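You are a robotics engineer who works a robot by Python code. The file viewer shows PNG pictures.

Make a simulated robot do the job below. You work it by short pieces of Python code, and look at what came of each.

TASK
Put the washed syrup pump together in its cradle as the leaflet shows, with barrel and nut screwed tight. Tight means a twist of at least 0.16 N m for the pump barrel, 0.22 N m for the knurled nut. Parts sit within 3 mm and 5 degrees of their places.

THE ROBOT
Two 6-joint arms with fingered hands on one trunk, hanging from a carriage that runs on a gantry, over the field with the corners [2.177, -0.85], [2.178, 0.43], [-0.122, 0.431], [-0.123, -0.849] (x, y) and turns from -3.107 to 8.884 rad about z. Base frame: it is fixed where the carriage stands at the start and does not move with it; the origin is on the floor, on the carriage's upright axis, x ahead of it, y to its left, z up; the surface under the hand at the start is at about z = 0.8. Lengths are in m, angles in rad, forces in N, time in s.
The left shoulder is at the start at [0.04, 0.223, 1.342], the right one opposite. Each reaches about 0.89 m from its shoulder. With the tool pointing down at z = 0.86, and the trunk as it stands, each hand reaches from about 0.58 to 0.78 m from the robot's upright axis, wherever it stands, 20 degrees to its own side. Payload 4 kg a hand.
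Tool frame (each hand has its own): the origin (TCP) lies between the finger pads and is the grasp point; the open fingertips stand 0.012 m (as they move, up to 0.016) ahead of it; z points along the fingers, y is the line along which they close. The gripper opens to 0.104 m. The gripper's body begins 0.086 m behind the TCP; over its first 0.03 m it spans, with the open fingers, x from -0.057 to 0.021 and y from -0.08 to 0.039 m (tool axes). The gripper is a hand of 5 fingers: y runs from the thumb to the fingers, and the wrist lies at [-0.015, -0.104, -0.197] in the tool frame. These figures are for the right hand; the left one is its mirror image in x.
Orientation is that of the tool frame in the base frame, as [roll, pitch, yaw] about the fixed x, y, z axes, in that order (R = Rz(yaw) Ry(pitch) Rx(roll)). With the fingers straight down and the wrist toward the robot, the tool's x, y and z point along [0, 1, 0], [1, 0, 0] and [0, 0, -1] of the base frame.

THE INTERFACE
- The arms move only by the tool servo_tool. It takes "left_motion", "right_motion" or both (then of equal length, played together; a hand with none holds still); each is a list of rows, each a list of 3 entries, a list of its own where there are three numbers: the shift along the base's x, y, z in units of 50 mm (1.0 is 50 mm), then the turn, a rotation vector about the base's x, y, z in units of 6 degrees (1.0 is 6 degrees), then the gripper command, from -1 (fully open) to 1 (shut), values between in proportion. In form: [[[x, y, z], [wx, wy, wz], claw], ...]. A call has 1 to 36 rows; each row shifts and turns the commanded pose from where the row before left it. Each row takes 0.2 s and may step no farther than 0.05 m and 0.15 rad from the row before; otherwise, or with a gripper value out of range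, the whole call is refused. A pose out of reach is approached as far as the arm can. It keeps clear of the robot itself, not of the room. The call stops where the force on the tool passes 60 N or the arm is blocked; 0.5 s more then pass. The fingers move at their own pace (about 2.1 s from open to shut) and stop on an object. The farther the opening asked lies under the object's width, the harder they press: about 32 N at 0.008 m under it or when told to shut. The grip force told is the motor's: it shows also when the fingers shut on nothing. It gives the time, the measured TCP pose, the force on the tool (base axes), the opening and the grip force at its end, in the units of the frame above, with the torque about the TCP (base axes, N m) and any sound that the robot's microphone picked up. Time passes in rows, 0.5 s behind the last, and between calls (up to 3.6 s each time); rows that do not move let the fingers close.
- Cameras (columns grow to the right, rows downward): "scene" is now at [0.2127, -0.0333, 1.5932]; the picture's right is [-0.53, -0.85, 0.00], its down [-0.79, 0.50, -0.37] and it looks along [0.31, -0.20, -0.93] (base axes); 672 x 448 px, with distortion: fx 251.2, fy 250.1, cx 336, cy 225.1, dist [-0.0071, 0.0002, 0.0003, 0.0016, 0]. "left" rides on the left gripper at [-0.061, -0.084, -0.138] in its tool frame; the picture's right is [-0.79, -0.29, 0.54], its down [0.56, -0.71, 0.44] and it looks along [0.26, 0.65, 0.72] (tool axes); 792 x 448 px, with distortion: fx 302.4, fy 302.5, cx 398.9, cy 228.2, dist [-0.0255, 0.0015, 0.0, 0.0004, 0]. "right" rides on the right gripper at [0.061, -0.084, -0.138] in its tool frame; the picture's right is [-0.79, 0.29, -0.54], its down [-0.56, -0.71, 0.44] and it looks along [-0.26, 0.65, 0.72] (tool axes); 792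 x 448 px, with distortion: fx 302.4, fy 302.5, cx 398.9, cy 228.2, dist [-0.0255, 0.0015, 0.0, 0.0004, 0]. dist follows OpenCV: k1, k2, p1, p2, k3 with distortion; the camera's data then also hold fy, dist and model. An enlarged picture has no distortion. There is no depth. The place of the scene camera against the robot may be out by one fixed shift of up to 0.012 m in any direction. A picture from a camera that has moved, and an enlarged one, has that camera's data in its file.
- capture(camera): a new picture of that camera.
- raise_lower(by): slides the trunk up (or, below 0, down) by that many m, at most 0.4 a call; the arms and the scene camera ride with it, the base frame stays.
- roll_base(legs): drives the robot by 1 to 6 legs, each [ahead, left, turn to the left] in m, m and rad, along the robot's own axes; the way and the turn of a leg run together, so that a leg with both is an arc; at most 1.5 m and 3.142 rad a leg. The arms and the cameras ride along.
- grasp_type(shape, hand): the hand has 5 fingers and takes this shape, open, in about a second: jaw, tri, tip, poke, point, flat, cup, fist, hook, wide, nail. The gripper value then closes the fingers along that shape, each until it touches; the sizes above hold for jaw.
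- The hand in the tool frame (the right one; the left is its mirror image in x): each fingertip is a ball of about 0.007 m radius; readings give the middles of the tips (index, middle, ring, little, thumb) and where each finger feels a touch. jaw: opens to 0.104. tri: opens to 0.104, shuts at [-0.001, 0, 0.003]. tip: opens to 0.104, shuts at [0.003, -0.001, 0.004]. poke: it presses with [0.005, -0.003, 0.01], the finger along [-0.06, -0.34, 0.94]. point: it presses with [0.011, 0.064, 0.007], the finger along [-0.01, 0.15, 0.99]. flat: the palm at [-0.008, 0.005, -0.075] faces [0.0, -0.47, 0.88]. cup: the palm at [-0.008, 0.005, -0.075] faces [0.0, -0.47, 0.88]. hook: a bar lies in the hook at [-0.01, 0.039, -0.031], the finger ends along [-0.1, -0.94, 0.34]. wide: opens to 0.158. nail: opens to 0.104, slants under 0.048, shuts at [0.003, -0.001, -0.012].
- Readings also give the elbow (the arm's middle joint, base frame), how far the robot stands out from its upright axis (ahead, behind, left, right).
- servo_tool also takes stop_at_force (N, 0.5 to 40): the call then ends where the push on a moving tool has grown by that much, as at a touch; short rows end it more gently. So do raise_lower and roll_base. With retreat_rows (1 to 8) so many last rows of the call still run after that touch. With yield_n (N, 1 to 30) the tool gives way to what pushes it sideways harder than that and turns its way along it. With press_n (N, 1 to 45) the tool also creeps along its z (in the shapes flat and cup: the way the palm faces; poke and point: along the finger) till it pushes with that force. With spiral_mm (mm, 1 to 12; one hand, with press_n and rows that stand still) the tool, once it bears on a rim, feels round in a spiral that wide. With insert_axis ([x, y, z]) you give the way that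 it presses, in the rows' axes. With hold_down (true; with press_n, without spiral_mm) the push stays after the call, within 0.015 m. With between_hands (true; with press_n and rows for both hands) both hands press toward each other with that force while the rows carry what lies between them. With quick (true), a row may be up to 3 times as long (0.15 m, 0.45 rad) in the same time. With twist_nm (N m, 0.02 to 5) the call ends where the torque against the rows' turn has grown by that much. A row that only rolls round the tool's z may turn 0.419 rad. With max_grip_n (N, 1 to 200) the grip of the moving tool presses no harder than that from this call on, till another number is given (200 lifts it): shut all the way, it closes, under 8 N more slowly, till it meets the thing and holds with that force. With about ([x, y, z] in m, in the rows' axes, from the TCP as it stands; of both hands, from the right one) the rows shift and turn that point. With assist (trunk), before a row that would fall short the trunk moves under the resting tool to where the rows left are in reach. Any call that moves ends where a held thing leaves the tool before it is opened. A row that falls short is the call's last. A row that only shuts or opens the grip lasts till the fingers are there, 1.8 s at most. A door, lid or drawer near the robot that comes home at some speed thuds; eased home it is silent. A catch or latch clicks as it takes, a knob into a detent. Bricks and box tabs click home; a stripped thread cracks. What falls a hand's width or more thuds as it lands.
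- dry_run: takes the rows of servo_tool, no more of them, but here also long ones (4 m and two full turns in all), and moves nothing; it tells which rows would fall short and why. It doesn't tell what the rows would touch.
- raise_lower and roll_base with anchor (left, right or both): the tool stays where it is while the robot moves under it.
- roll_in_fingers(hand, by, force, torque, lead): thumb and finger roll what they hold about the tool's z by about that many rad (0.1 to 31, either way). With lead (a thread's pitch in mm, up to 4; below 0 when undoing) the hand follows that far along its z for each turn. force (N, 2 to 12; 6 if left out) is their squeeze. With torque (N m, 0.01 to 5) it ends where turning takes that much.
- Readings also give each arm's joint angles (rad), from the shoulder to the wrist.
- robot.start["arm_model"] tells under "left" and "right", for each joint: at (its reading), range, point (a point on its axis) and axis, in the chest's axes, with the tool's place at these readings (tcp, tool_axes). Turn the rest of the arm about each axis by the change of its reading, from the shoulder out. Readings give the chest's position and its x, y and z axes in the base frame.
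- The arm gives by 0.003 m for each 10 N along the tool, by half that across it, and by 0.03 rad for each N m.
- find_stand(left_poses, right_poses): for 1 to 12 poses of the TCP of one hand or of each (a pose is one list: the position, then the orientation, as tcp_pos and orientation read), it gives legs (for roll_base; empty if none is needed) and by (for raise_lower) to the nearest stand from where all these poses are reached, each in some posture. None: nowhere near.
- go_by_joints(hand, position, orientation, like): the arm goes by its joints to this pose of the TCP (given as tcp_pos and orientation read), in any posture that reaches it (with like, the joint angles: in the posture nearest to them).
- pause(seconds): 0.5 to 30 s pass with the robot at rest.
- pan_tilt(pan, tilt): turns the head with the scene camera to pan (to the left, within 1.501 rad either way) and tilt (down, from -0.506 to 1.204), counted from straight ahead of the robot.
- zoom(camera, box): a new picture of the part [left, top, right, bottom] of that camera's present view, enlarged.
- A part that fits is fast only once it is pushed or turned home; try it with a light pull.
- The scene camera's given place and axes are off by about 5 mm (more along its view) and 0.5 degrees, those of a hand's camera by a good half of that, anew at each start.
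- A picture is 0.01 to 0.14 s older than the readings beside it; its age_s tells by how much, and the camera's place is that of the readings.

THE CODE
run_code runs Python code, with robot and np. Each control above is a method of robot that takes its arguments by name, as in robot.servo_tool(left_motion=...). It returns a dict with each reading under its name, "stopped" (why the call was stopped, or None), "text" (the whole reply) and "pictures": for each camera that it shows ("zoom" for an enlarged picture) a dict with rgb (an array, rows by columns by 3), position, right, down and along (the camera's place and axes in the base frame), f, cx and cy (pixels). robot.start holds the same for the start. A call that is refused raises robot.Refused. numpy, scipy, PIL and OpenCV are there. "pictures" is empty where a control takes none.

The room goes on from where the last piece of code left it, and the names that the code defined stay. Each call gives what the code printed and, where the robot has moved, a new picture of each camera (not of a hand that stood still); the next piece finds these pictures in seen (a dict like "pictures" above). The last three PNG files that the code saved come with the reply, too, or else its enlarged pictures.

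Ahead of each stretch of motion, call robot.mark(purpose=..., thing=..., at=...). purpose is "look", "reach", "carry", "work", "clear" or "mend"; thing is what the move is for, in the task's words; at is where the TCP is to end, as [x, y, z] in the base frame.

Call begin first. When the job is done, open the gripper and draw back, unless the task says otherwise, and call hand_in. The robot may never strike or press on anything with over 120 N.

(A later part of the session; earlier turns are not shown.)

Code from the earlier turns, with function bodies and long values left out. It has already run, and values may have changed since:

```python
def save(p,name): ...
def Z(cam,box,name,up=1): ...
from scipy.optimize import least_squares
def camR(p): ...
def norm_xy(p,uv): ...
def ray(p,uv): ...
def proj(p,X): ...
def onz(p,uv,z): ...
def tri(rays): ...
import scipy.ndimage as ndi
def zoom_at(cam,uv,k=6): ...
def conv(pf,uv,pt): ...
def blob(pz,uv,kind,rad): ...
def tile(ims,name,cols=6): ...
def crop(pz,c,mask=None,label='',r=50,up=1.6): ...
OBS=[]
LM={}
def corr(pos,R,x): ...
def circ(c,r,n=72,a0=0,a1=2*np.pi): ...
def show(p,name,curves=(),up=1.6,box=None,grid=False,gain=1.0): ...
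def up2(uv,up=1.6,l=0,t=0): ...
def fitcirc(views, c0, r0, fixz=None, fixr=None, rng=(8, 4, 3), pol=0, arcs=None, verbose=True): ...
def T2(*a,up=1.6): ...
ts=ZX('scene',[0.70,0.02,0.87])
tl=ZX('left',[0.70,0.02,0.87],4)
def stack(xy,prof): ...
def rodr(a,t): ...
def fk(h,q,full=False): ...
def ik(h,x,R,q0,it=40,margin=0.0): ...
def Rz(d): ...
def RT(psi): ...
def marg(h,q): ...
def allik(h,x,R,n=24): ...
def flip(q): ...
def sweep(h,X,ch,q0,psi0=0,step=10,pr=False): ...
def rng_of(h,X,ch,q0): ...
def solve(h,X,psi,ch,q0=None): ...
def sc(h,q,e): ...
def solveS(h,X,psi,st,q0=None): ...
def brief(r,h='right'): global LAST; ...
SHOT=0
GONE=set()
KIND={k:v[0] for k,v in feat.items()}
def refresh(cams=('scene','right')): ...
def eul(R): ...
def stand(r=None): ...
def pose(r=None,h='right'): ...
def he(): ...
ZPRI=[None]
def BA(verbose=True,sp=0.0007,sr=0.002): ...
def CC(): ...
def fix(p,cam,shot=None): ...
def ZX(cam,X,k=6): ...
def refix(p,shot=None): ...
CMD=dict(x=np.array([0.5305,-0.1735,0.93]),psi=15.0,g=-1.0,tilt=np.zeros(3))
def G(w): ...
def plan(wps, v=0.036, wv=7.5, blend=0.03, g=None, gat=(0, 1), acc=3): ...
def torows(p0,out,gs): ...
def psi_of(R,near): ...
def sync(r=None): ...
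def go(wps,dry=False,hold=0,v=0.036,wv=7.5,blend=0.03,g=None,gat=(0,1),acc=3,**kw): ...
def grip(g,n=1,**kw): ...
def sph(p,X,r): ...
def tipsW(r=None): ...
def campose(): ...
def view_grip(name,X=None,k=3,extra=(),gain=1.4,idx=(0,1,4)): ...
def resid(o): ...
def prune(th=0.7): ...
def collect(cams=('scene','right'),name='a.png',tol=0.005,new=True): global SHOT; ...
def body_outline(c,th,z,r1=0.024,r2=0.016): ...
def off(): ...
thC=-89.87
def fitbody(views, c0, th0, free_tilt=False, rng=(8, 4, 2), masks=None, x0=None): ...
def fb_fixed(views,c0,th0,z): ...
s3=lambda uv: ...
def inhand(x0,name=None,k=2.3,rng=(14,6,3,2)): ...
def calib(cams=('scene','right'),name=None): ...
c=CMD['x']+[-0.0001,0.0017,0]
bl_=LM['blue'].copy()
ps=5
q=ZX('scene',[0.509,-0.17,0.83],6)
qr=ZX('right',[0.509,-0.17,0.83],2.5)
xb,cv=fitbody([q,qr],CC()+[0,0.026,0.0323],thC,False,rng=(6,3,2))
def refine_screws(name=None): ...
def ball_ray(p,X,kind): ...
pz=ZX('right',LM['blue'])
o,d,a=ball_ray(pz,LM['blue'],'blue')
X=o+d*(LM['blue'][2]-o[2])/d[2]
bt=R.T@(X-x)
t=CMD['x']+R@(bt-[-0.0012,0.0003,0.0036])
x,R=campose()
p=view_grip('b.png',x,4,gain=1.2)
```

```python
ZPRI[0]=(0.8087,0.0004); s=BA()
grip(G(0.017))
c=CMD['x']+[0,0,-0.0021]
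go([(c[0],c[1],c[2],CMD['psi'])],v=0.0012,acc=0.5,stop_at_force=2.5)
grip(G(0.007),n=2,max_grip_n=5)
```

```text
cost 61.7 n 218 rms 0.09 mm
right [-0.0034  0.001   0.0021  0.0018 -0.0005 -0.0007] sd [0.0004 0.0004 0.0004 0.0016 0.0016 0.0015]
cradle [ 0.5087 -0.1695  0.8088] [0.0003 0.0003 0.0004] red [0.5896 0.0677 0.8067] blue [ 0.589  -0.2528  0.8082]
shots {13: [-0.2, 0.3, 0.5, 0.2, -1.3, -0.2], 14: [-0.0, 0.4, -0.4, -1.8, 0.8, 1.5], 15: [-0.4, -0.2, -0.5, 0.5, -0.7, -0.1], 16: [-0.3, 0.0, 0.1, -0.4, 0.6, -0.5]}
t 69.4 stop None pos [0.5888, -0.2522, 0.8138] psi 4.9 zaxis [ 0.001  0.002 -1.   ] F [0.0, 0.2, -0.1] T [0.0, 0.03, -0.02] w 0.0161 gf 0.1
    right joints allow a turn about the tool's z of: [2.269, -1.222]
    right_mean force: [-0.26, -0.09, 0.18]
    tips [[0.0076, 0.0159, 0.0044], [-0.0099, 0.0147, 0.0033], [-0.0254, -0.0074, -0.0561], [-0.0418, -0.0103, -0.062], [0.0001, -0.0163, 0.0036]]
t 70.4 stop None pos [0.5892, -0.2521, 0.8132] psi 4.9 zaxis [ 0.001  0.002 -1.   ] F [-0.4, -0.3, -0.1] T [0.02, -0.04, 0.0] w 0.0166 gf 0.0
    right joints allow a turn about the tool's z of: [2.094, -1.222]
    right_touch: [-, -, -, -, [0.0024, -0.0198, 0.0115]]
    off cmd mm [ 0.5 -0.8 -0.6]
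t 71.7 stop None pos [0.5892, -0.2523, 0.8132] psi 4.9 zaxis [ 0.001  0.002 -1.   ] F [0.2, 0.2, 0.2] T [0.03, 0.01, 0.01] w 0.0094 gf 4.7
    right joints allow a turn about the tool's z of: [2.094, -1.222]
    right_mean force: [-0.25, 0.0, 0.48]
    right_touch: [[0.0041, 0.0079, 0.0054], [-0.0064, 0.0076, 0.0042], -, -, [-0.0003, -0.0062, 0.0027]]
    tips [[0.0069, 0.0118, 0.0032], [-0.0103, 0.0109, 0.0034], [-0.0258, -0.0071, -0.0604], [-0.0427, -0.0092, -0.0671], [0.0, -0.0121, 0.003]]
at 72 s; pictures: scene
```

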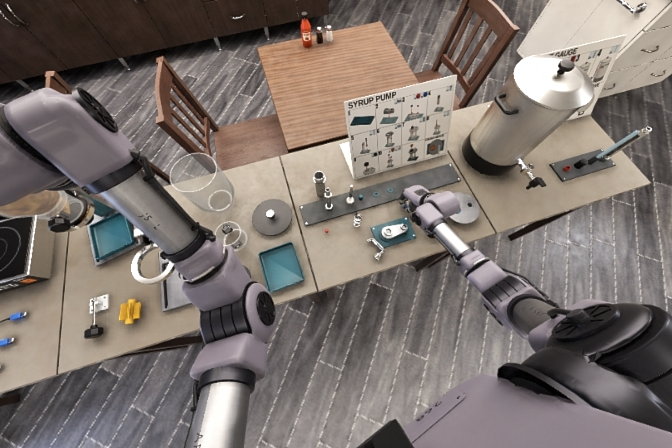

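```python
ZPRI[0]=(0.8105,0.0005); s=BA(False)
BB=CC()+[-0.0002,0.0264,0.0322]; BS=CC()+[-0.0001,-0.0336,0.0322]
ps=15; t=BB-RT(ps)@np.array([-0.001,0.0005,0])
robot.mark(purpose="carry",thing="blue ball",at=[float(t[0]),float(t[1]),0.856])
go([(CMD['x'][0],CMD['x'][1],0.873,6),(t[0],t[1],0.873,ps),(t[0],t[1],0.8575,ps)],v=0.018,blend=0.015)
calib(); x,R=campose(); print(x,off(),'boss in tool',R.T@(BB-x))
p=view_grip('b.png',x,4,[circ(BB,0.009)],gain=1.2)
```

```text
t 74.9 stop None pos [0.5076, -0.1424, 0.8558] psi 15.3 zaxis [-0.008 -0.    -1.   ] F [0.3, -0.4, -0.2] T [0.01, 0.01, 0.03] w 0.0085 gf 4.9
    right joints allow a turn about the tool's z of: [2.793, -2.443]
    right_touch: [[0.0023, 0.0068, 0.0042], [-0.0065, 0.0069, 0.0045], -, -, [-0.0014, -0.0053, 0.0038]]
    off cmd mm [-0.1 -0.2 -1.7]
cost 62.7 n 229 rms 0.09 mm
right [-0.0024  0.0003  0.0008  0.0018 -0.0005 -0.0007] sd [0.0004 0.0004 0.0004 0.0015 0.0016 0.0015]
cradle [ 0.5087 -0.1695  0.8105] [0.0003 0.0003 0.0005] red [0.5897 0.0676 0.8084] blue [ 0.589  -0.2528  0.8099]
shots {14: [-0.0, 0.4, -0.4, -1.8, 0.8, 1.5], 15: [-0.4, -0.2, -0.5, 0.5, -0.7, 0.0], 16: [-0.3, 0.0, 0.1, -0.4, 0.6, -0.4], 17: [-0.4, 0.1, -0.3, 0.4, -0.8, -0.7]}
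cam in tool [ 0.061  -0.0821 -0.1387] [-0.6136  0.8276  2.4605]
[ 0.5085 -0.142   0.8563] [ 0.0008  0.0002 -0.0012] boss in tool [-0.001  -0.0002  0.0136]
at 75 s; pictures: scene, right, b.png
```

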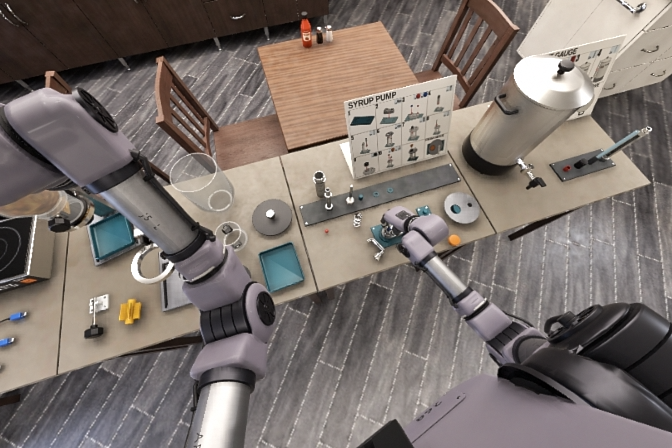

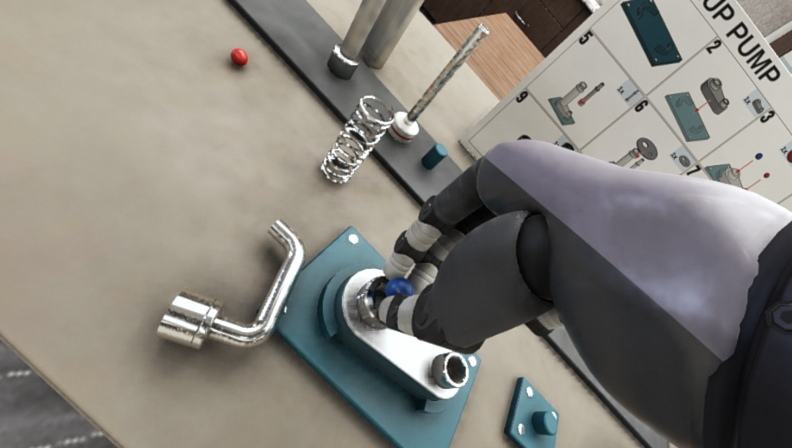

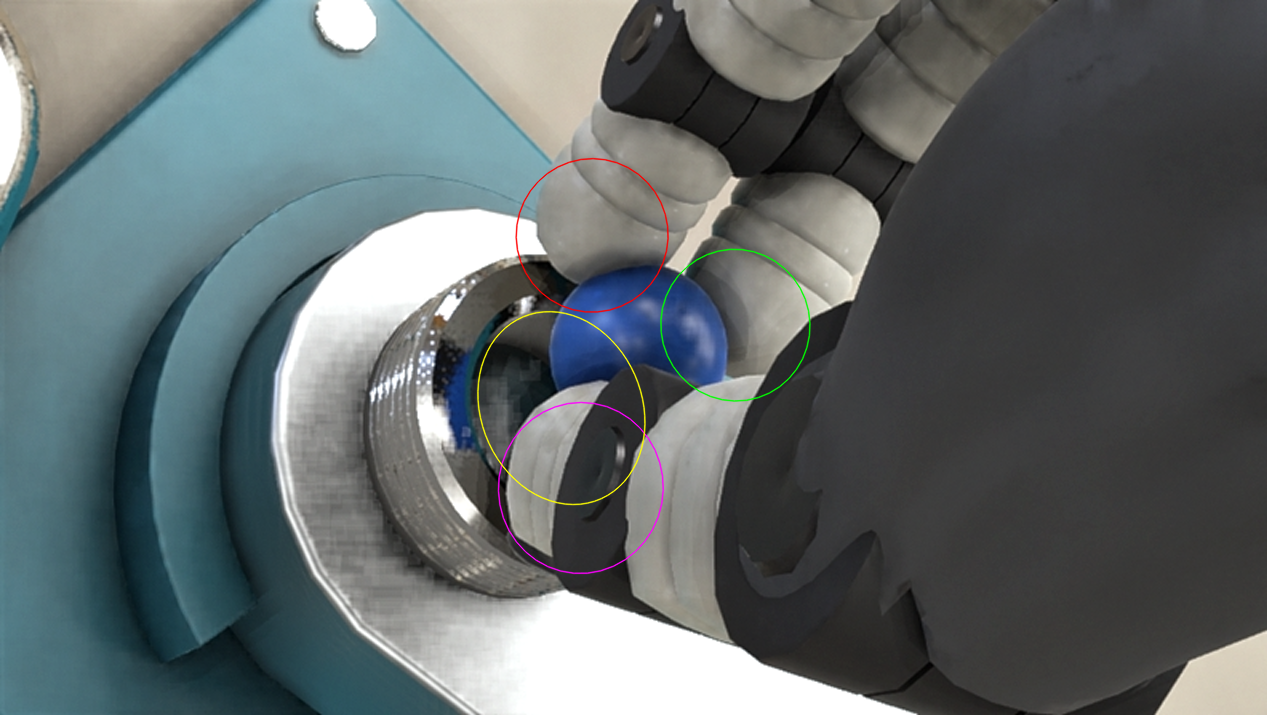

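```python
robot.mark(purpose="clear",thing="blue ball",at=[0.508,-0.142,0.89])
grip(G(0.023))
rd=LM['red'].copy(); ps=12; t=rd+RT(ps)@np.array([0.0012,0,0])
wp=[(CMD['x'][0],CMD['x'][1],0.895,15),(0.535,0.03,0.90,13),(t[0],t[1],0.872,ps),(t[0],t[1],0.828,ps)]
go(wp,dry=True)
robot.mark(purpose="reach",thing="red ball",at=[float(t[0]),float(t[1]),0.8125])
go(wp,v=0.03,blend=0.025)
calib(); x,R=campose(); print(x,off())
pz=ZX('right',LM['red']); o,d,a=ball_ray(pz,LM['red'],'red'); X=o+d*(LM['red'][2]-o[2])/d[2]; print(X,'radius',np.linalg.norm(X-o)*np.sin(a))
bt=R.T@(X-x); print('ball in tool',bt,LAST['right_fingertips'])
p=view_grip('b.png',x+[0,0,-0.01],3.5,gain=1.2)
q=ZX('scene',[0.509,-0.17,0.83],6); show(q,'c.png')
```

```text
t 76.6 stop None pos [0.5078, -0.1424, 0.856] psi 15.1 zaxis [-0.008 -0.    -1.   ] F [-0.2, 0.6, -0.5] T [0.0, -0.04, 0.04] w 0.023 gf 0.1
    right joints allow a turn about the tool's z of: [2.793, -2.443]
    right_mean force: [0.02, 0.1, 0.06]
    tips [[0.0067, 0.019, 0.0039], [-0.0107, 0.0176, 0.0041], [-0.0257, -0.0069, -0.056], [-0.0424, -0.0101, -0.0616], [-0.0002, -0.0201, 0.0033]]
12 rows right hand would fall short: row 7, 8, 9 (row 7: the arm would meet the robot's body; short by 0.004 m and 0.0 rad; no clear posture reaches the last pose from here; it does with the tool turned by [0.14, 0.227, 0.0] rad about the base axes; with assist the robot looks for a place from which the rows are in reach)
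right fingertips at the last pose, as now bent (base frame): [[0.606, 0.079, 0.823], [0.609, 0.062, 0.823], [0.588, 0.041, 0.883], [0.588, 0.025, 0.889], [0.569, 0.064, 0.824]]
t 78.9 stop None pos [0.5337, 0.0141, 0.8984] psi 13.5 zaxis [-0.005 -0.002 -1.   ] F [0.4, 0.6, -0.3] T [0.01, 0.02, -0.02] w 0.0227 gf 0.0
    right hand out of reach, approached as far as the arm can: row 9 (row 9: the arm would meet the robot's body; short by 0.026 m and 0.0 rad) | right joints allow a turn about the tool's z of: [0.0, -2.269]
    off cmd mm [-55.7 -54.7  70.4]
cost 64.7 n 242 rms 0.09 mm
right [-0.0024  0.0003  0.0008  0.0019 -0.0005 -0.0007] sd [0.0004 0.0004 0.0004 0.0015 0.0015 0.0014]
cradle [ 0.5087 -0.1695  0.8105] [0.0003 0.0003 0.0005] red [0.5897 0.0677 0.8084] blue [ 0.5891 -0.2528  0.8099]
shots {15: [-0.4, -0.2, -0.5, 0.5, -0.7, 0.0], 16: [-0.3, -0.0, 0.1, -0.4, 0.6, -0.4], 17: [-0.4, 0.1, -0.3, 0.4, -0.8, -0.7], 18: [0.0, 0.3, 0.2, -0.4, -0.3, 0.0]}
cam in tool [ 0.0598 -0.0847 -0.1383] [-0.6078  0.8286  2.4583]
[0.5327 0.0128 0.8981] [-0.0567 -0.0561  0.0701]
[0.5896 0.0677 0.8084] radius 0.006395104404155594
ball in tool [0.04   0.0687 0.0894] [[0.0067, 0.019, 0.0039], [-0.0095, 0.0193, 0.0031], [-0.0257, -0.0069, -0.056], [-0.0424, -0.0101, -0.0616], [-0.0002, -0.0201, 0.0033]]
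at 79 s; pictures: scene, right, b.png, c.png
```

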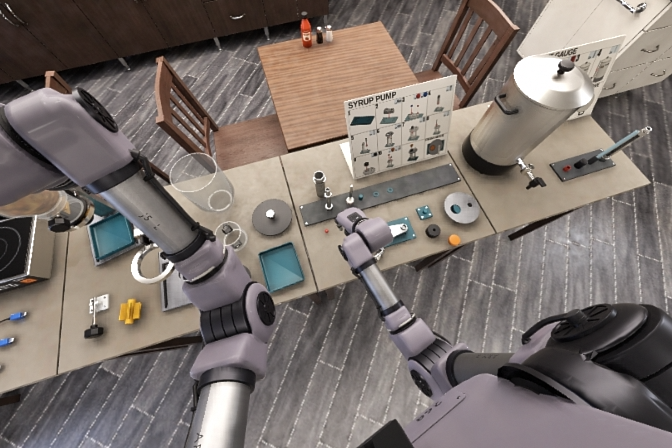

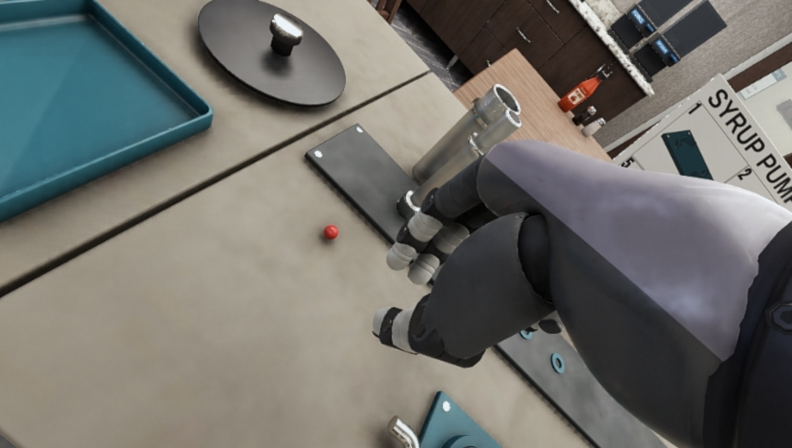

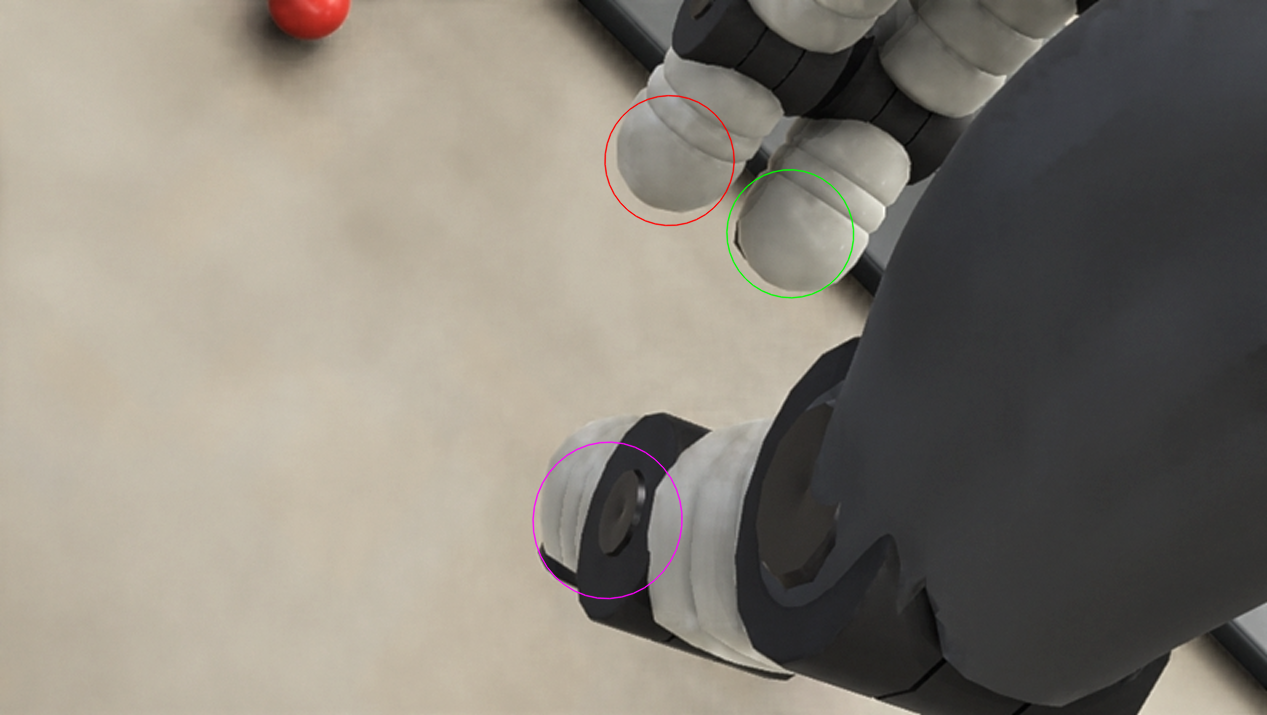

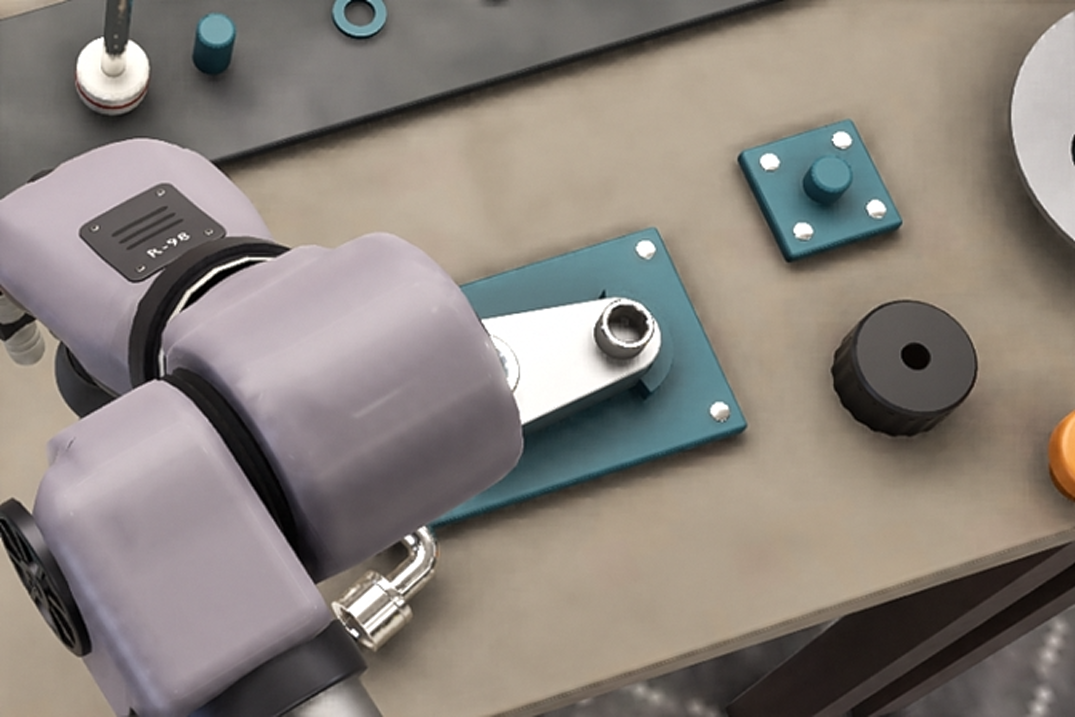

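```python
sync()
def ok_rows(rows):
    t=robot.dry_run(right_motion=rows[:36])['text']; return t.startswith('every row is in reach'),t.split('\n')[0]
def go(wps,dry=False,hold=0,v=0.036,wv=7.5,blend=0.03,g=None,gat=(0,1),acc=3,**kw):
    p0,out,gs=plan(wps,v,wv,blend,g,gat,acc); rows=torows(p0,out,gs)+[[[0,0,0],[0,0,0],float(gs[-1])]]*hold
    ok,t=ok_rows(rows)
    if dry: print(len(rows),'rows',t); return ok
    assert ok,t
    assert len(rows)<=36,len(rows)
    r=brief(robot.servo_tool(right_motion=rows,**kw))
    CMD['g']=float(gs[-1])
    if r['stopped'] or 'out of reach' in r['text']: sync(r)
    else:
        CMD['x']=out[-1,:3]; CMD['psi']=out[-1,3]; print('    off cmd mm',((pose(r)[0]-CMD['x'])*1000).round(1))
    return r
for ps in(35,50,65,80):
    t=rd+RT(ps)@np.array([0.0012,0,0])
    print(ps,end=' '); go([(0.545,0.02,0.895,min(ps,45)),(t[0],t[1],0.872,ps),(t[0],t[1],0.812,ps)],dry=True)
for ps in(0,20,35,50,65):
    print('barrel',ps,end=' '); go([(0.6,0.0,0.99,40),(0.754,0.042,0.99,ps),(0.754,0.042,0.915,ps)],dry=True)
```

```text
35 9 rows every row is in reach
50 11 rows every row is in reach
65 12 rows every row is in reach
80 13 rows every row is in reach
barrel 0 14 rows every row is in reach
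barrel 20 13 rows every row is in reach
barrel 35 13 rows every row is in reach
barrel 50 13 rows every row is in reach
barrel 65 13 rows right hand would fall short: row 13 (row 13: the arm is stretched; short by 0.007 m and 0.0 rad; the last pose is in reach with the trunk moved by -0.15 m; with assist the robot looks for a place from which the rows are in reach)
at 79 s; pictures: scene
```

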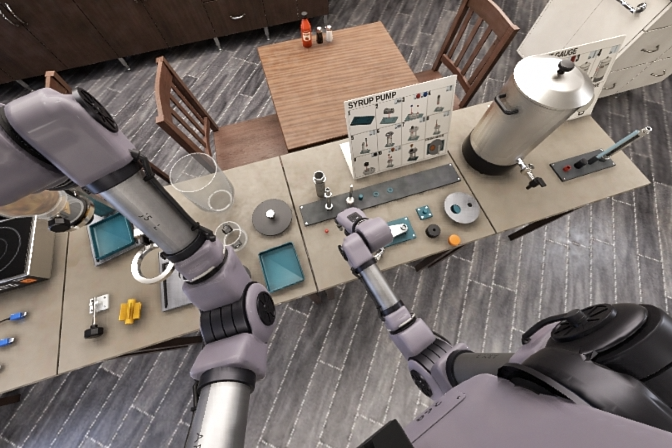

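```python
t18=ZX('right',[0.715,0.035,0.88],2.6); s18=ZX('scene',[0.70,0.0,0.87],6)
ps=66; t=rd+RT(ps)@np.array([0.0012,0,0])
go([(0.548,0.03,0.895,45),(t[0],t[1],0.872,ps),(t[0],t[1],0.828,ps)],v=0.024,blend=0.022)
calib(); x,R=campose(); print(x,off())
pz=ZX('right',LM['red']); o,d,a=ball_ray(pz,LM['red'],'red'); X=o+d*(LM['red'][2]-o[2])/d[2]; print(X,'radius',np.linalg.norm(X-o)*np.sin(a))
bt=R.T@(X-x); print('ball in tool',bt,LAST['right_fingertips'])
p=view_grip('b.png',x+[0,0,-0.01],3.5,gain=1.2)
show(t18,'c.png')
```

```text
t 81.6 stop None pos [0.586, 0.0668, 0.8264] psi 65.9 zaxis [-0.004 -0.006 -1.   ] F [0.0, 0.5, -0.8] T [-0.04, 0.01, 0.02] w 0.0227 gf 0.1
    right joints allow a turn about the tool's z of: [0.698, -0.873]
    off cmd mm [-2.6 -1.3 -1.6]
cost 66.4 n 253 rms 0.08 mm
right [-0.0025  0.0003  0.0008  0.0018 -0.0003 -0.0004] sd [0.0004 0.0004 0.0004 0.0015 0.0015 0.0014]
cradle [ 0.5087 -0.1695  0.8105] [0.0003 0.0003 0.0005] red [0.5898 0.0677 0.8084] blue [ 0.589  -0.2528  0.8099]
shots {16: [-0.2, -0.0, 0.1, -0.4, 0.7, -0.4], 17: [-0.4, 0.1, -0.2, 0.4, -0.8, -0.7], 18: [0.0, 0.3, 0.3, -0.3, -0.2, 0.0], 19: [-0.5, 0.0, -0.0, -0.1, -0.7, 0.2]}
cam in tool [ 0.0596 -0.0845 -0.1389] [-0.6138  0.8302  2.4568]
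[0.5867 0.0656 0.8272] [-0.0018 -0.0026 -0.0008]
[0.5898 0.0676 0.8084] radius 0.006365398639555132
ball in tool [-0.0019  0.0032  0.0188] [[0.0067, 0.019, 0.0039], [-0.0095, 0.0193, 0.0031], [-0.0257, -0.0069, -0.056], [-0.0424, -0.0101, -0.0616], [-0.0002, -0.0201, 0.0033]]
at 82 s; pictures: scene, right, b.png, c.png
```

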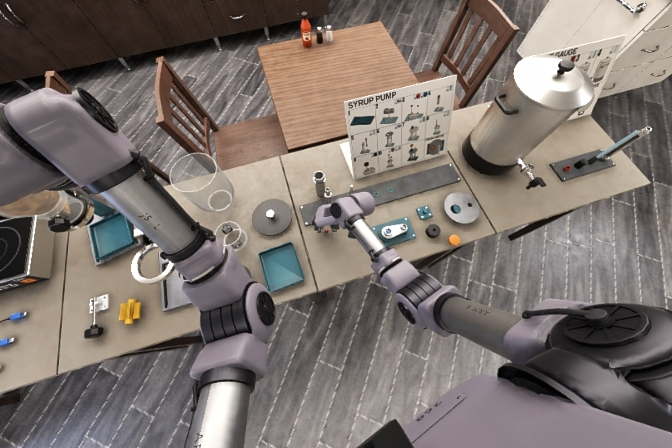

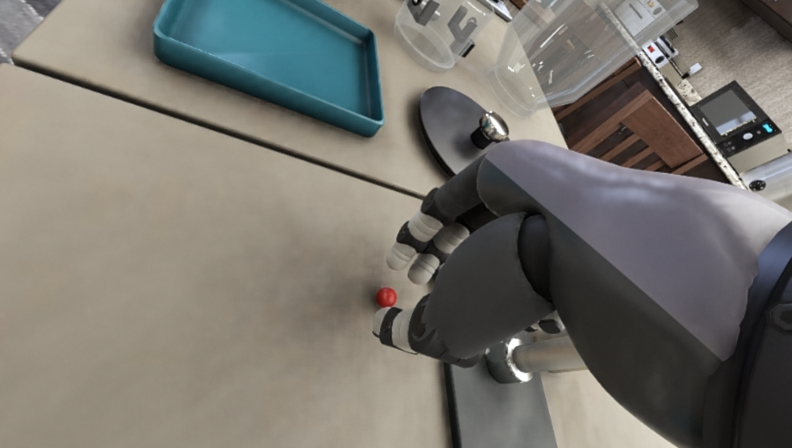

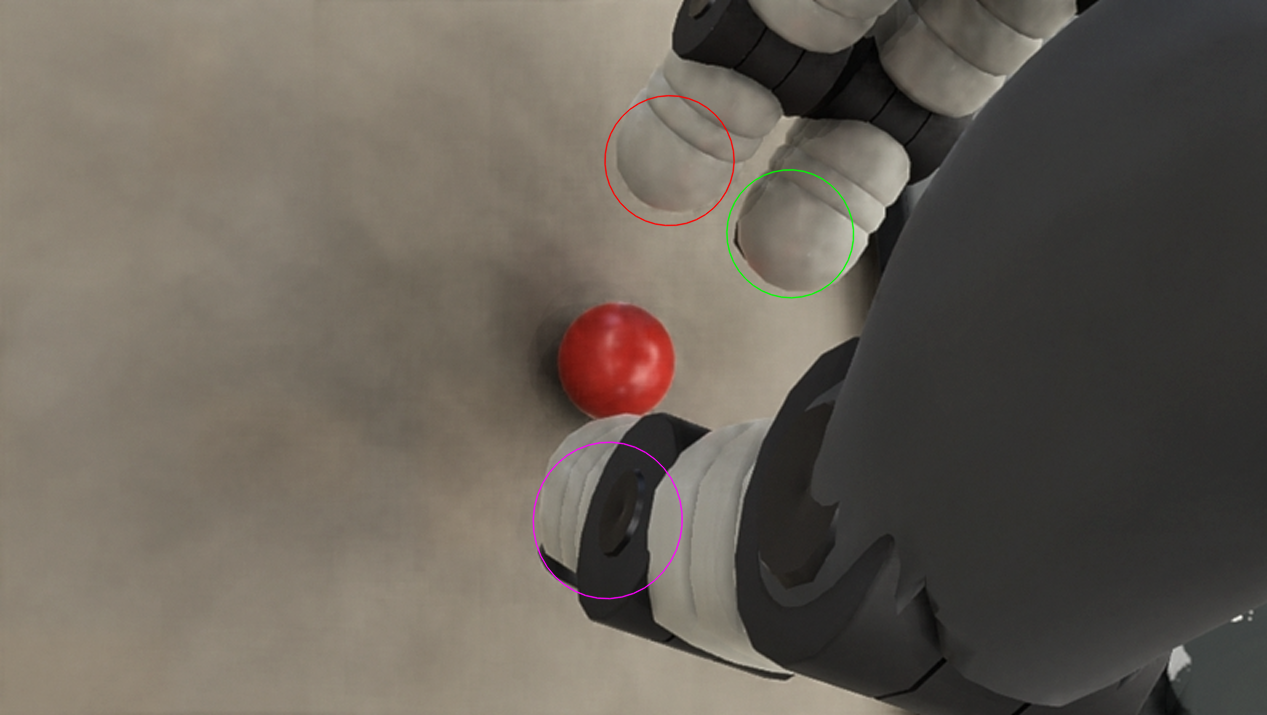

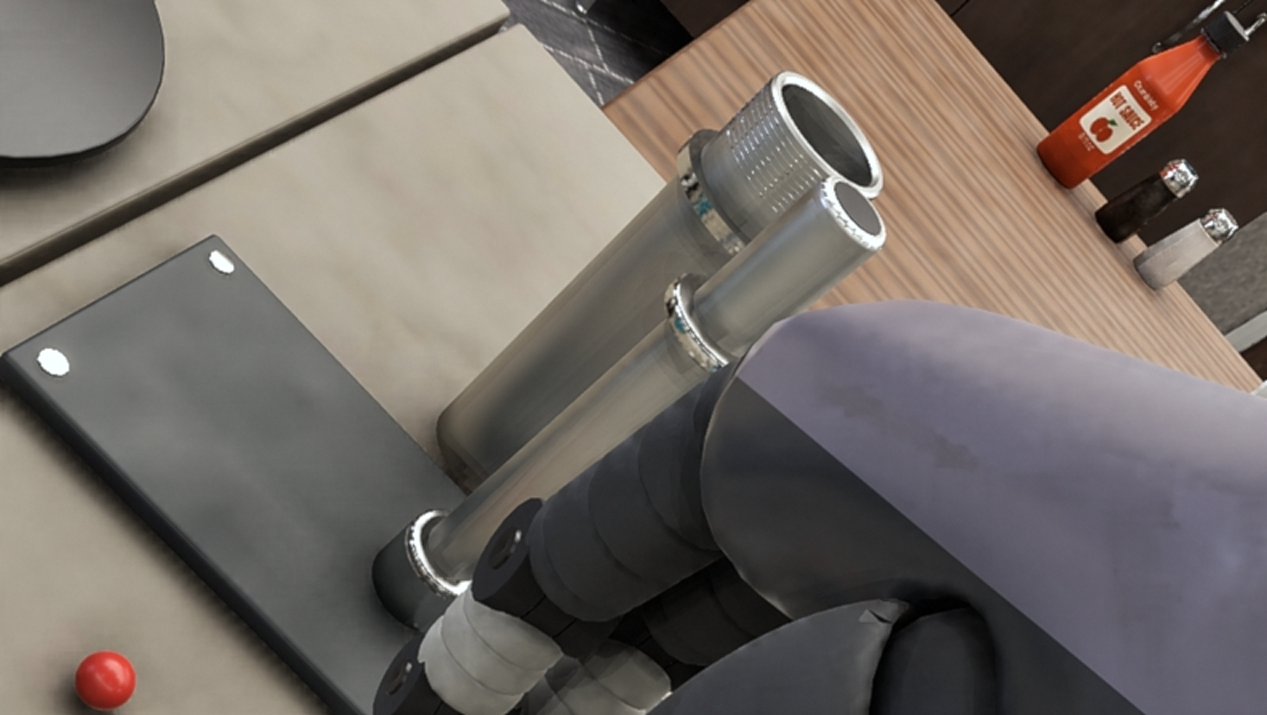

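```python
GONE.add('red')
t=CMD['x']+R@(bt-[-0.0014,0.0008,0.0043])
go([(t[0],t[1],t[2]+0.006,CMD['psi']),(t[0],t[1],t[2],CMD['psi'])],v=0.003,acc=1,blend=0.002,stop_at_force=2.5)
grip(G(0.0035),n=2,max_grip_n=4.5)
refresh(('right',)); x,R=campose(); print(x,off())
p=view_grip('b.png',x,4,gain=1.2)
```

```text
t 83.2 stop None pos [0.5891, 0.0696, 0.8137] psi 65.9 zaxis [-0.004 -0.006 -1.   ] F [0.4, -0.2, 0.3] T [-0.01, 0.01, 0.0] w 0.0227 gf 0.2
    right joints allow a turn about the tool's z of: [0.698, -0.698]
    off cmd mm [-0.9 -0.5  0.2]
t 84.7 stop None pos [0.5889, 0.0696, 0.8138] psi 65.9 zaxis [-0.004 -0.006 -1.   ] F [0.5, 0.7, 0.8] T [-0.03, -0.01, 0.0] w 0.0053 gf 4.5
    right joints allow a turn about the tool's z of: [0.698, -0.698]
    right_mean force: [-0.05, 0.05, 0.25]
    right_touch: [[0.0037, 0.0066, 0.0054], [-0.0055, 0.0046, 0.005], -, -, [0.0001, -0.0043, 0.0051]]
    tips [[0.0067, 0.011, 0.0035], [-0.0096, 0.0079, 0.0028], [-0.0261, -0.0069, -0.0621], [-0.0423, -0.0095, -0.0672], [-0.0001, -0.0093, 0.0034]]
[0.5894 0.0666 0.8134] [-0.0006 -0.0035 -0.0002]
at 85 s; pictures: scene, right, b.png
```

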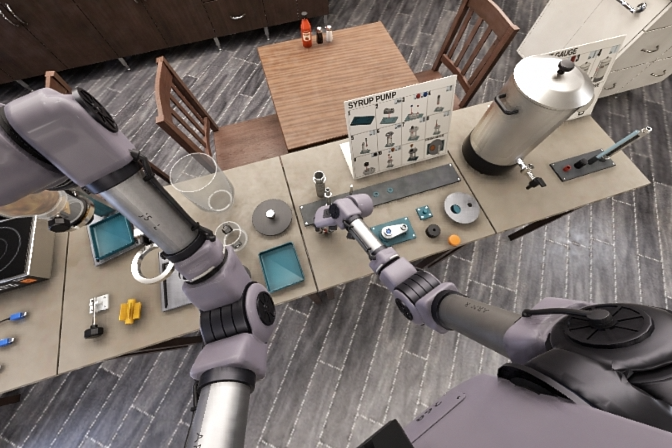

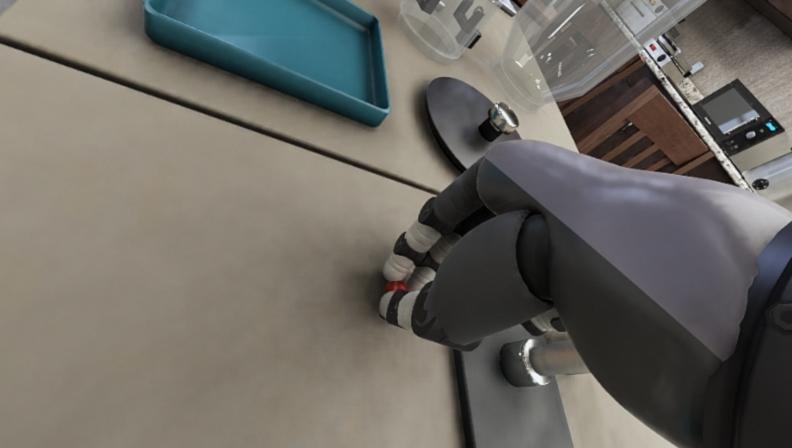

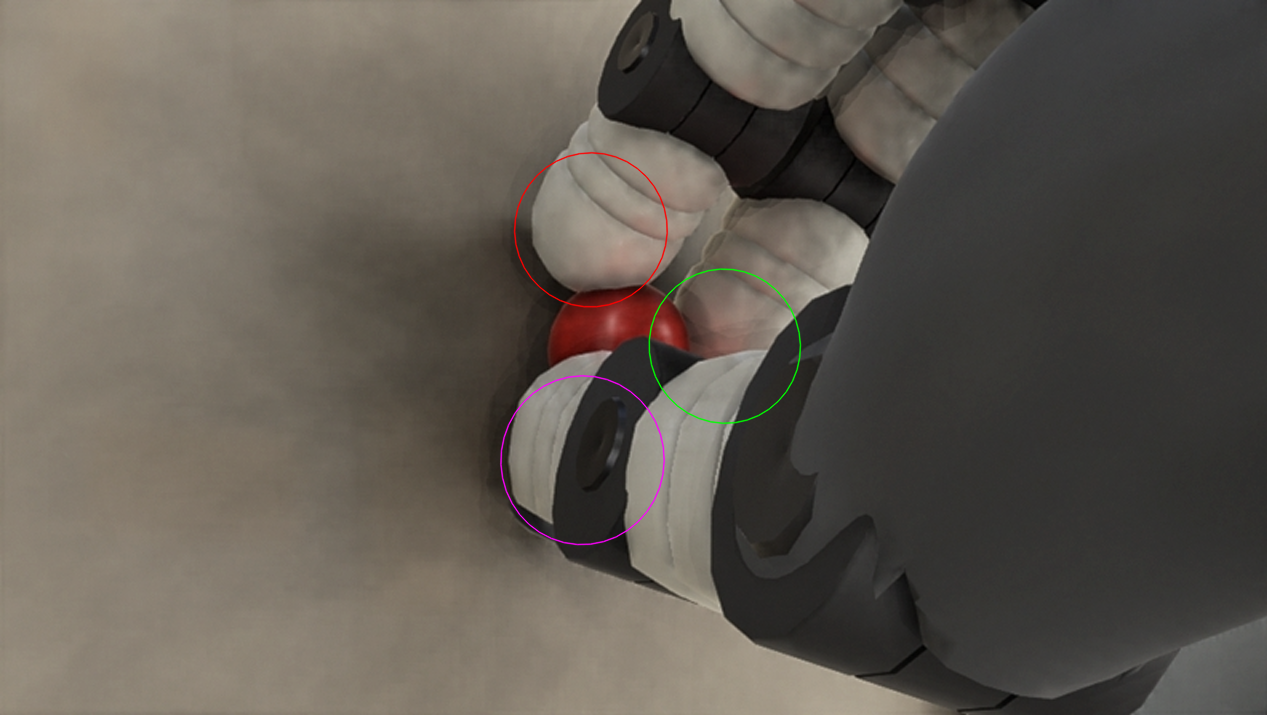

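```python
robot.mark(purpose="carry",thing="red ball",at=[float(BS[0]),float(BS[1]),0.856])
c=CMD['x'].copy()
go([(c[0],c[1],c[2]+0.006,CMD['psi'])],v=0.002,acc=1)
refresh(('right',)); x,R=campose(); p=view_grip('b.png',x,4,gain=1.2)
```

```text
t 86.0 stop None pos [0.5886, 0.0688, 0.8178] psi 65.9 zaxis [-0.004 -0.006 -1.   ] F [-0.4, -0.6, 0.1] T [-0.03, 0.03, 0.0] w 0.0047 gf 4.5
    right joints allow a turn about the tool's z of: [0.698, -0.698]
    right_touch: [[0.0041, 0.0062, 0.0062], [-0.0063, 0.0055, 0.005], -, -, [-0.0006, -0.0042, 0.0049]]
    off cmd mm [-1.4 -1.3 -1.7]
at 86 s; pictures: scene, right, b.png
```

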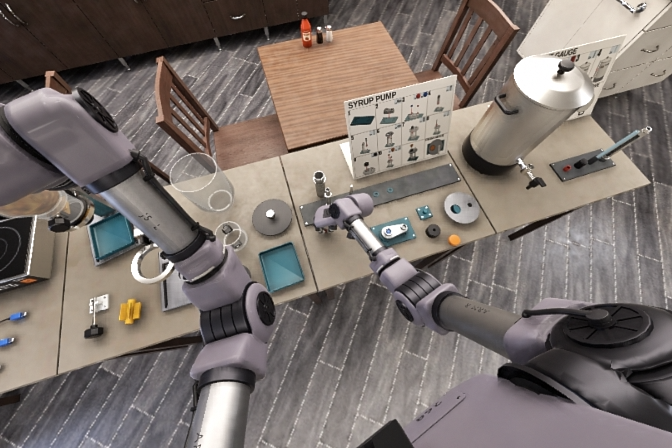

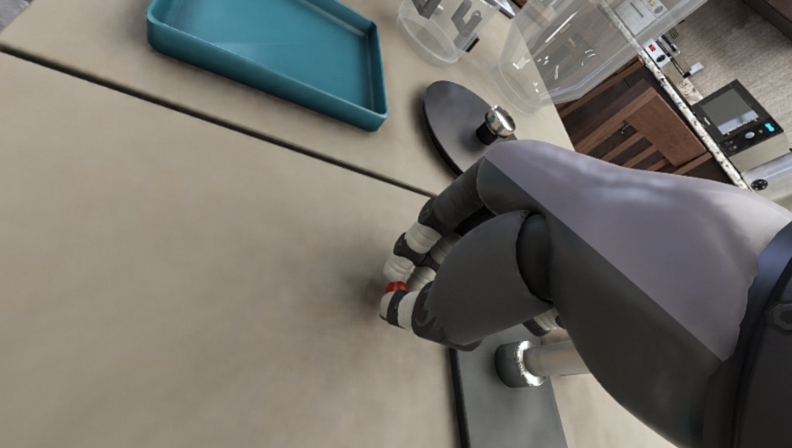

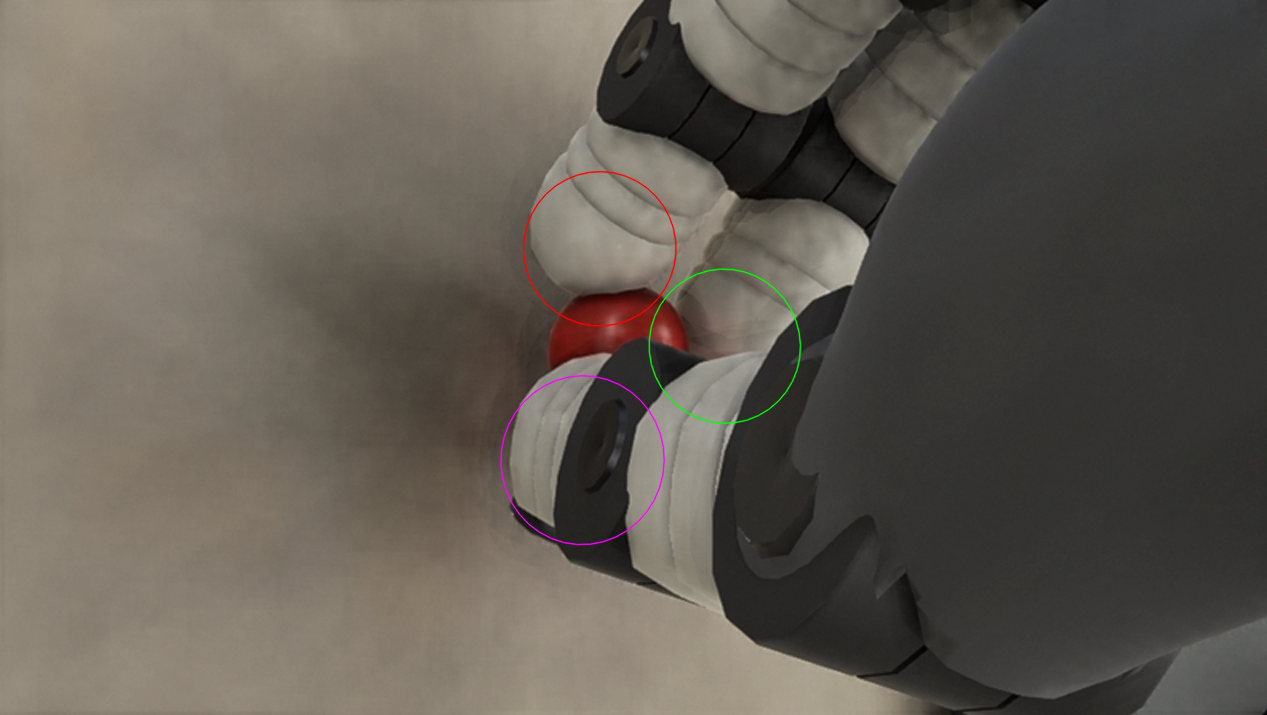

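```python
ps=45; t=BS-RT(ps)@np.array([-0.001,0.0008,0])
go([(c[0]-0.004,c[1]-0.002,0.872,64),(0.525,-0.02,0.875,58),(t[0],t[1],0.875,ps),(t[0],t[1],0.8575,ps)],v=0.026,blend=[0.025,0.04,0.015])
calib(); x,R=campose(); print(x,off(),'boss in tool',R.T@(BS-x))
p=view_grip('b.png',x+[0,0,-0.005],3,[circ(BS,0.0072),circ(BB,0.009)],gain=1.2)
```

```text
t 90.0 stop None pos [0.5037, -0.2055, 0.8593] psi 44.7 zaxis [-0.005 -0.003 -1.   ] F [0.9, 0.2, -0.7] T [-0.03, 0.0, 0.01] w 0.0059 gf 3.7
    right joints allow a turn about the tool's z of: [3.491, -1.92]
    right_touch: [[0.0035, 0.0059, 0.0066], [-0.0062, 0.0052, 0.0058], -, -, [-0.0004, -0.0038, 0.0049]]
    off cmd mm [-3.6 -2.6  1.8]
cost 69.5 n 262 rms 0.08 mm
right [-0.0024  0.0003  0.0008  0.0015 -0.0006 -0.0003] sd [0.0004 0.0004 0.0004 0.0014 0.0014 0.0013]
cradle [ 0.5086 -0.1695  0.8105] [0.0003 0.0003 0.0005] red [0.5898 0.0676 0.8084] blue [ 0.5889 -0.2529  0.8098]
shots {17: [-0.4, 0.1, -0.3, 0.3, -0.7, -0.5], 18: [0.1, 0.3, 0.2, -0.3, -0.1, 0.2], 19: [-0.5, 0.0, -0.0, -0.1, -0.7, 0.2], 20: [0.4, 0.1, 0.4, 1.2, -1.4, -3.4]}
cam in tool [ 0.06   -0.0839 -0.1366] [-0.6124  0.8301  2.4569]
[ 0.505  -0.2061  0.8579] [-0.0023 -0.0032  0.0004] boss in tool [-0.0003  0.0047  0.0152]
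at 90 s; pictures: scene, right, b.png
```

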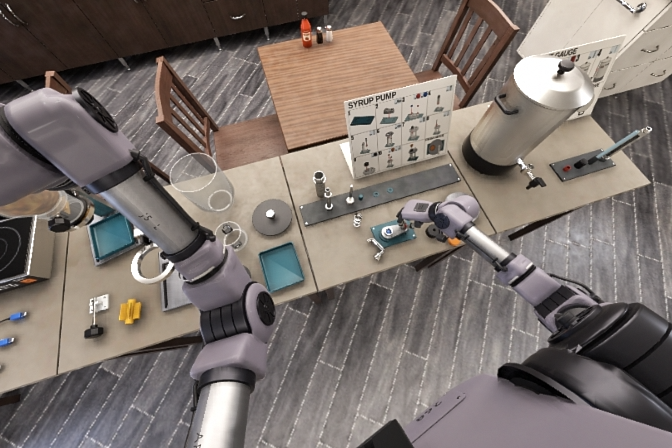

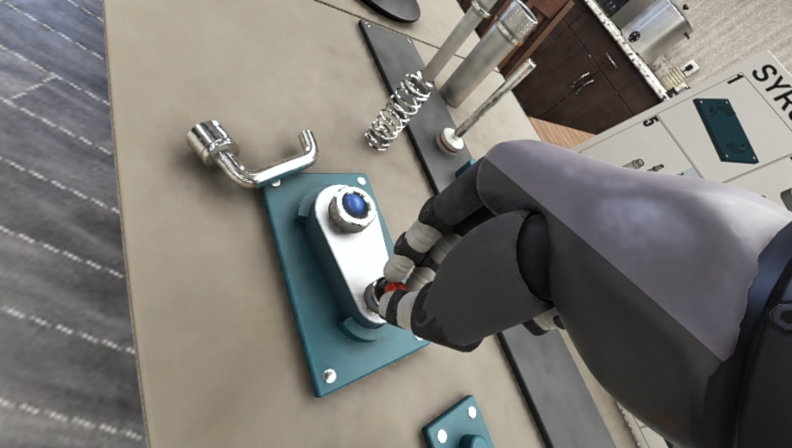

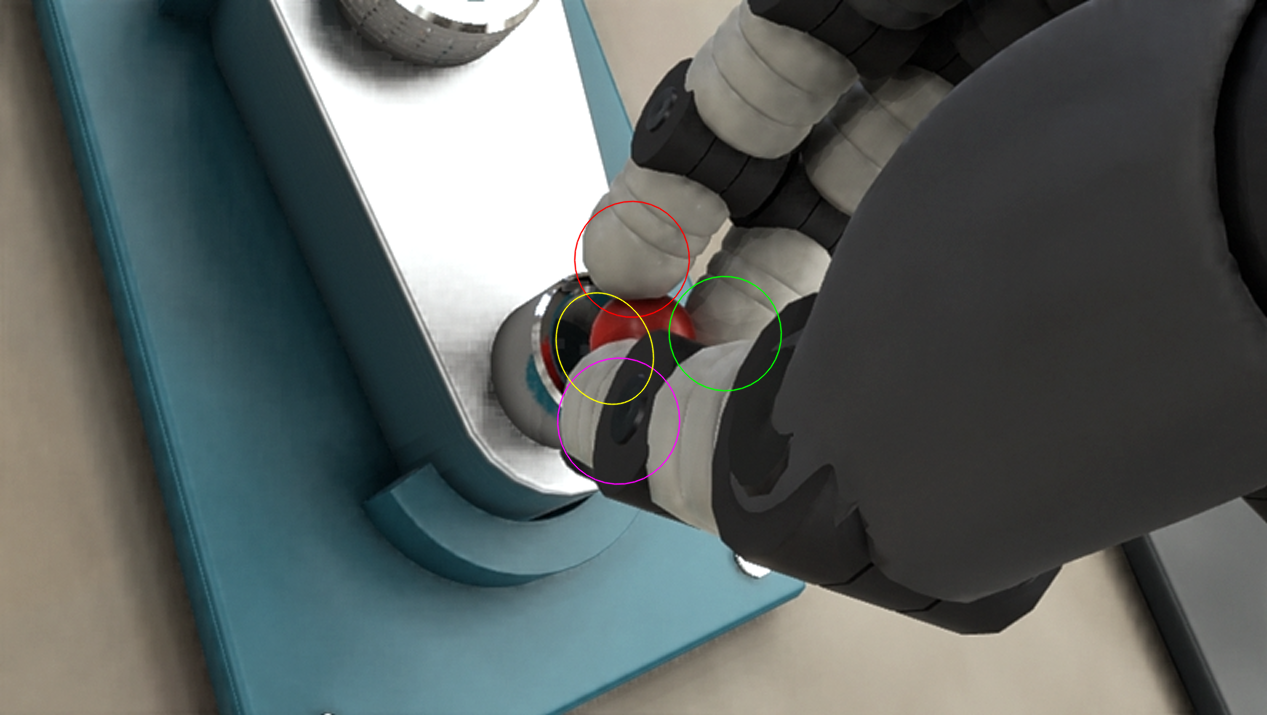

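```python
def resync(k=0.7): CMD['x']=CMD['x']+k*off()
bt=R.T@(BS-x); d=R@(bt-[-0.001,0.0008,0.0132]); resync(); t=CMD['x']+d
go([(t[0],t[1],t[2],CMD['psi'])],v=0.003,acc=1)
refresh(('right',)); x,R=campose(); print('boss in tool',R.T@(BS-x))
assert np.linalg.norm((R.T@(BS-x))[:2]-[-0.001,0.0008])<0.0025
robot.mark(purpose="clear",thing="red ball",at=[0.508,-0.2,0.9])
grip(G(0.02))
refresh(('right',)); p=view_grip('b.png',x+[0,0,-0.005],3,gain=1.2)
V=[refix(ts),refix(tl),refix(t18),refix(s18)]
BAR=fitcirc(V,[0.7535,0.042,0.935],0.0156,rng=(10,5,2)); RIS=fitcirc(V,[0.6787,0.031,0.954],0.006,rng=(8,4,2))
cv=stack(BAR,[(BAR[2],0.018),(BAR[2]-0.021,0.0225),(BAR[2]-0.025,0.0225),(0.802,0.0185)])+stack(RIS,[(RIS[2],0.008),(RIS[2]-0.032,0.0125),(0.827,0.0135),(0.810,0.0135)])
show(V[2],'c.png',cv); show(V[3],'a.png',cv)
```

```text
t 90.8 stop None pos [0.5069, -0.201, 0.8551] psi 44.7 zaxis [-0.006 -0.003 -1.   ] F [-0.9, -0.3, 0.6] T [0.01, -0.02, 0.0] w 0.0059 gf 2.8
    right joints allow a turn about the tool's z of: [3.491, -2.094]
    right_touch: [[0.0028, 0.006, 0.0057], [-0.0062, 0.0052, 0.0054], -, -, [-0.0004, -0.0037, 0.0053]]
    off cmd mm [-1.1  0.9 -0.7]
boss in tool [-0.0024  0.0002  0.0119]
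t 92.2 stop None pos [0.507, -0.2011, 0.8553] psi 44.7 zaxis [-0.004 -0.004 -1.   ] F [-0.1, 0.2, -0.4] T [-0.03, -0.01, 0.0] w 0.02 gf 0.0
    right joints allow a turn about the tool's z of: [3.491, -2.094]
    right_mean force: [0.21, -0.34, -0.16]
    tips [[0.0064, 0.0172, 0.0039], [-0.0101, 0.0167, 0.0038], [-0.0267, -0.007, -0.0556], [-0.0418, -0.0109, -0.0623], [0.0011, -0.018, 0.0026]]
circle [0.7532 0.0411 0.9358 0.0155] medres px 0.25 n 315
circle [0.6788 0.0305 0.9549 0.006 ] medres px 0.28 n 360
at 92 s; pictures: scene, right, b.png, c.png, a.png
```

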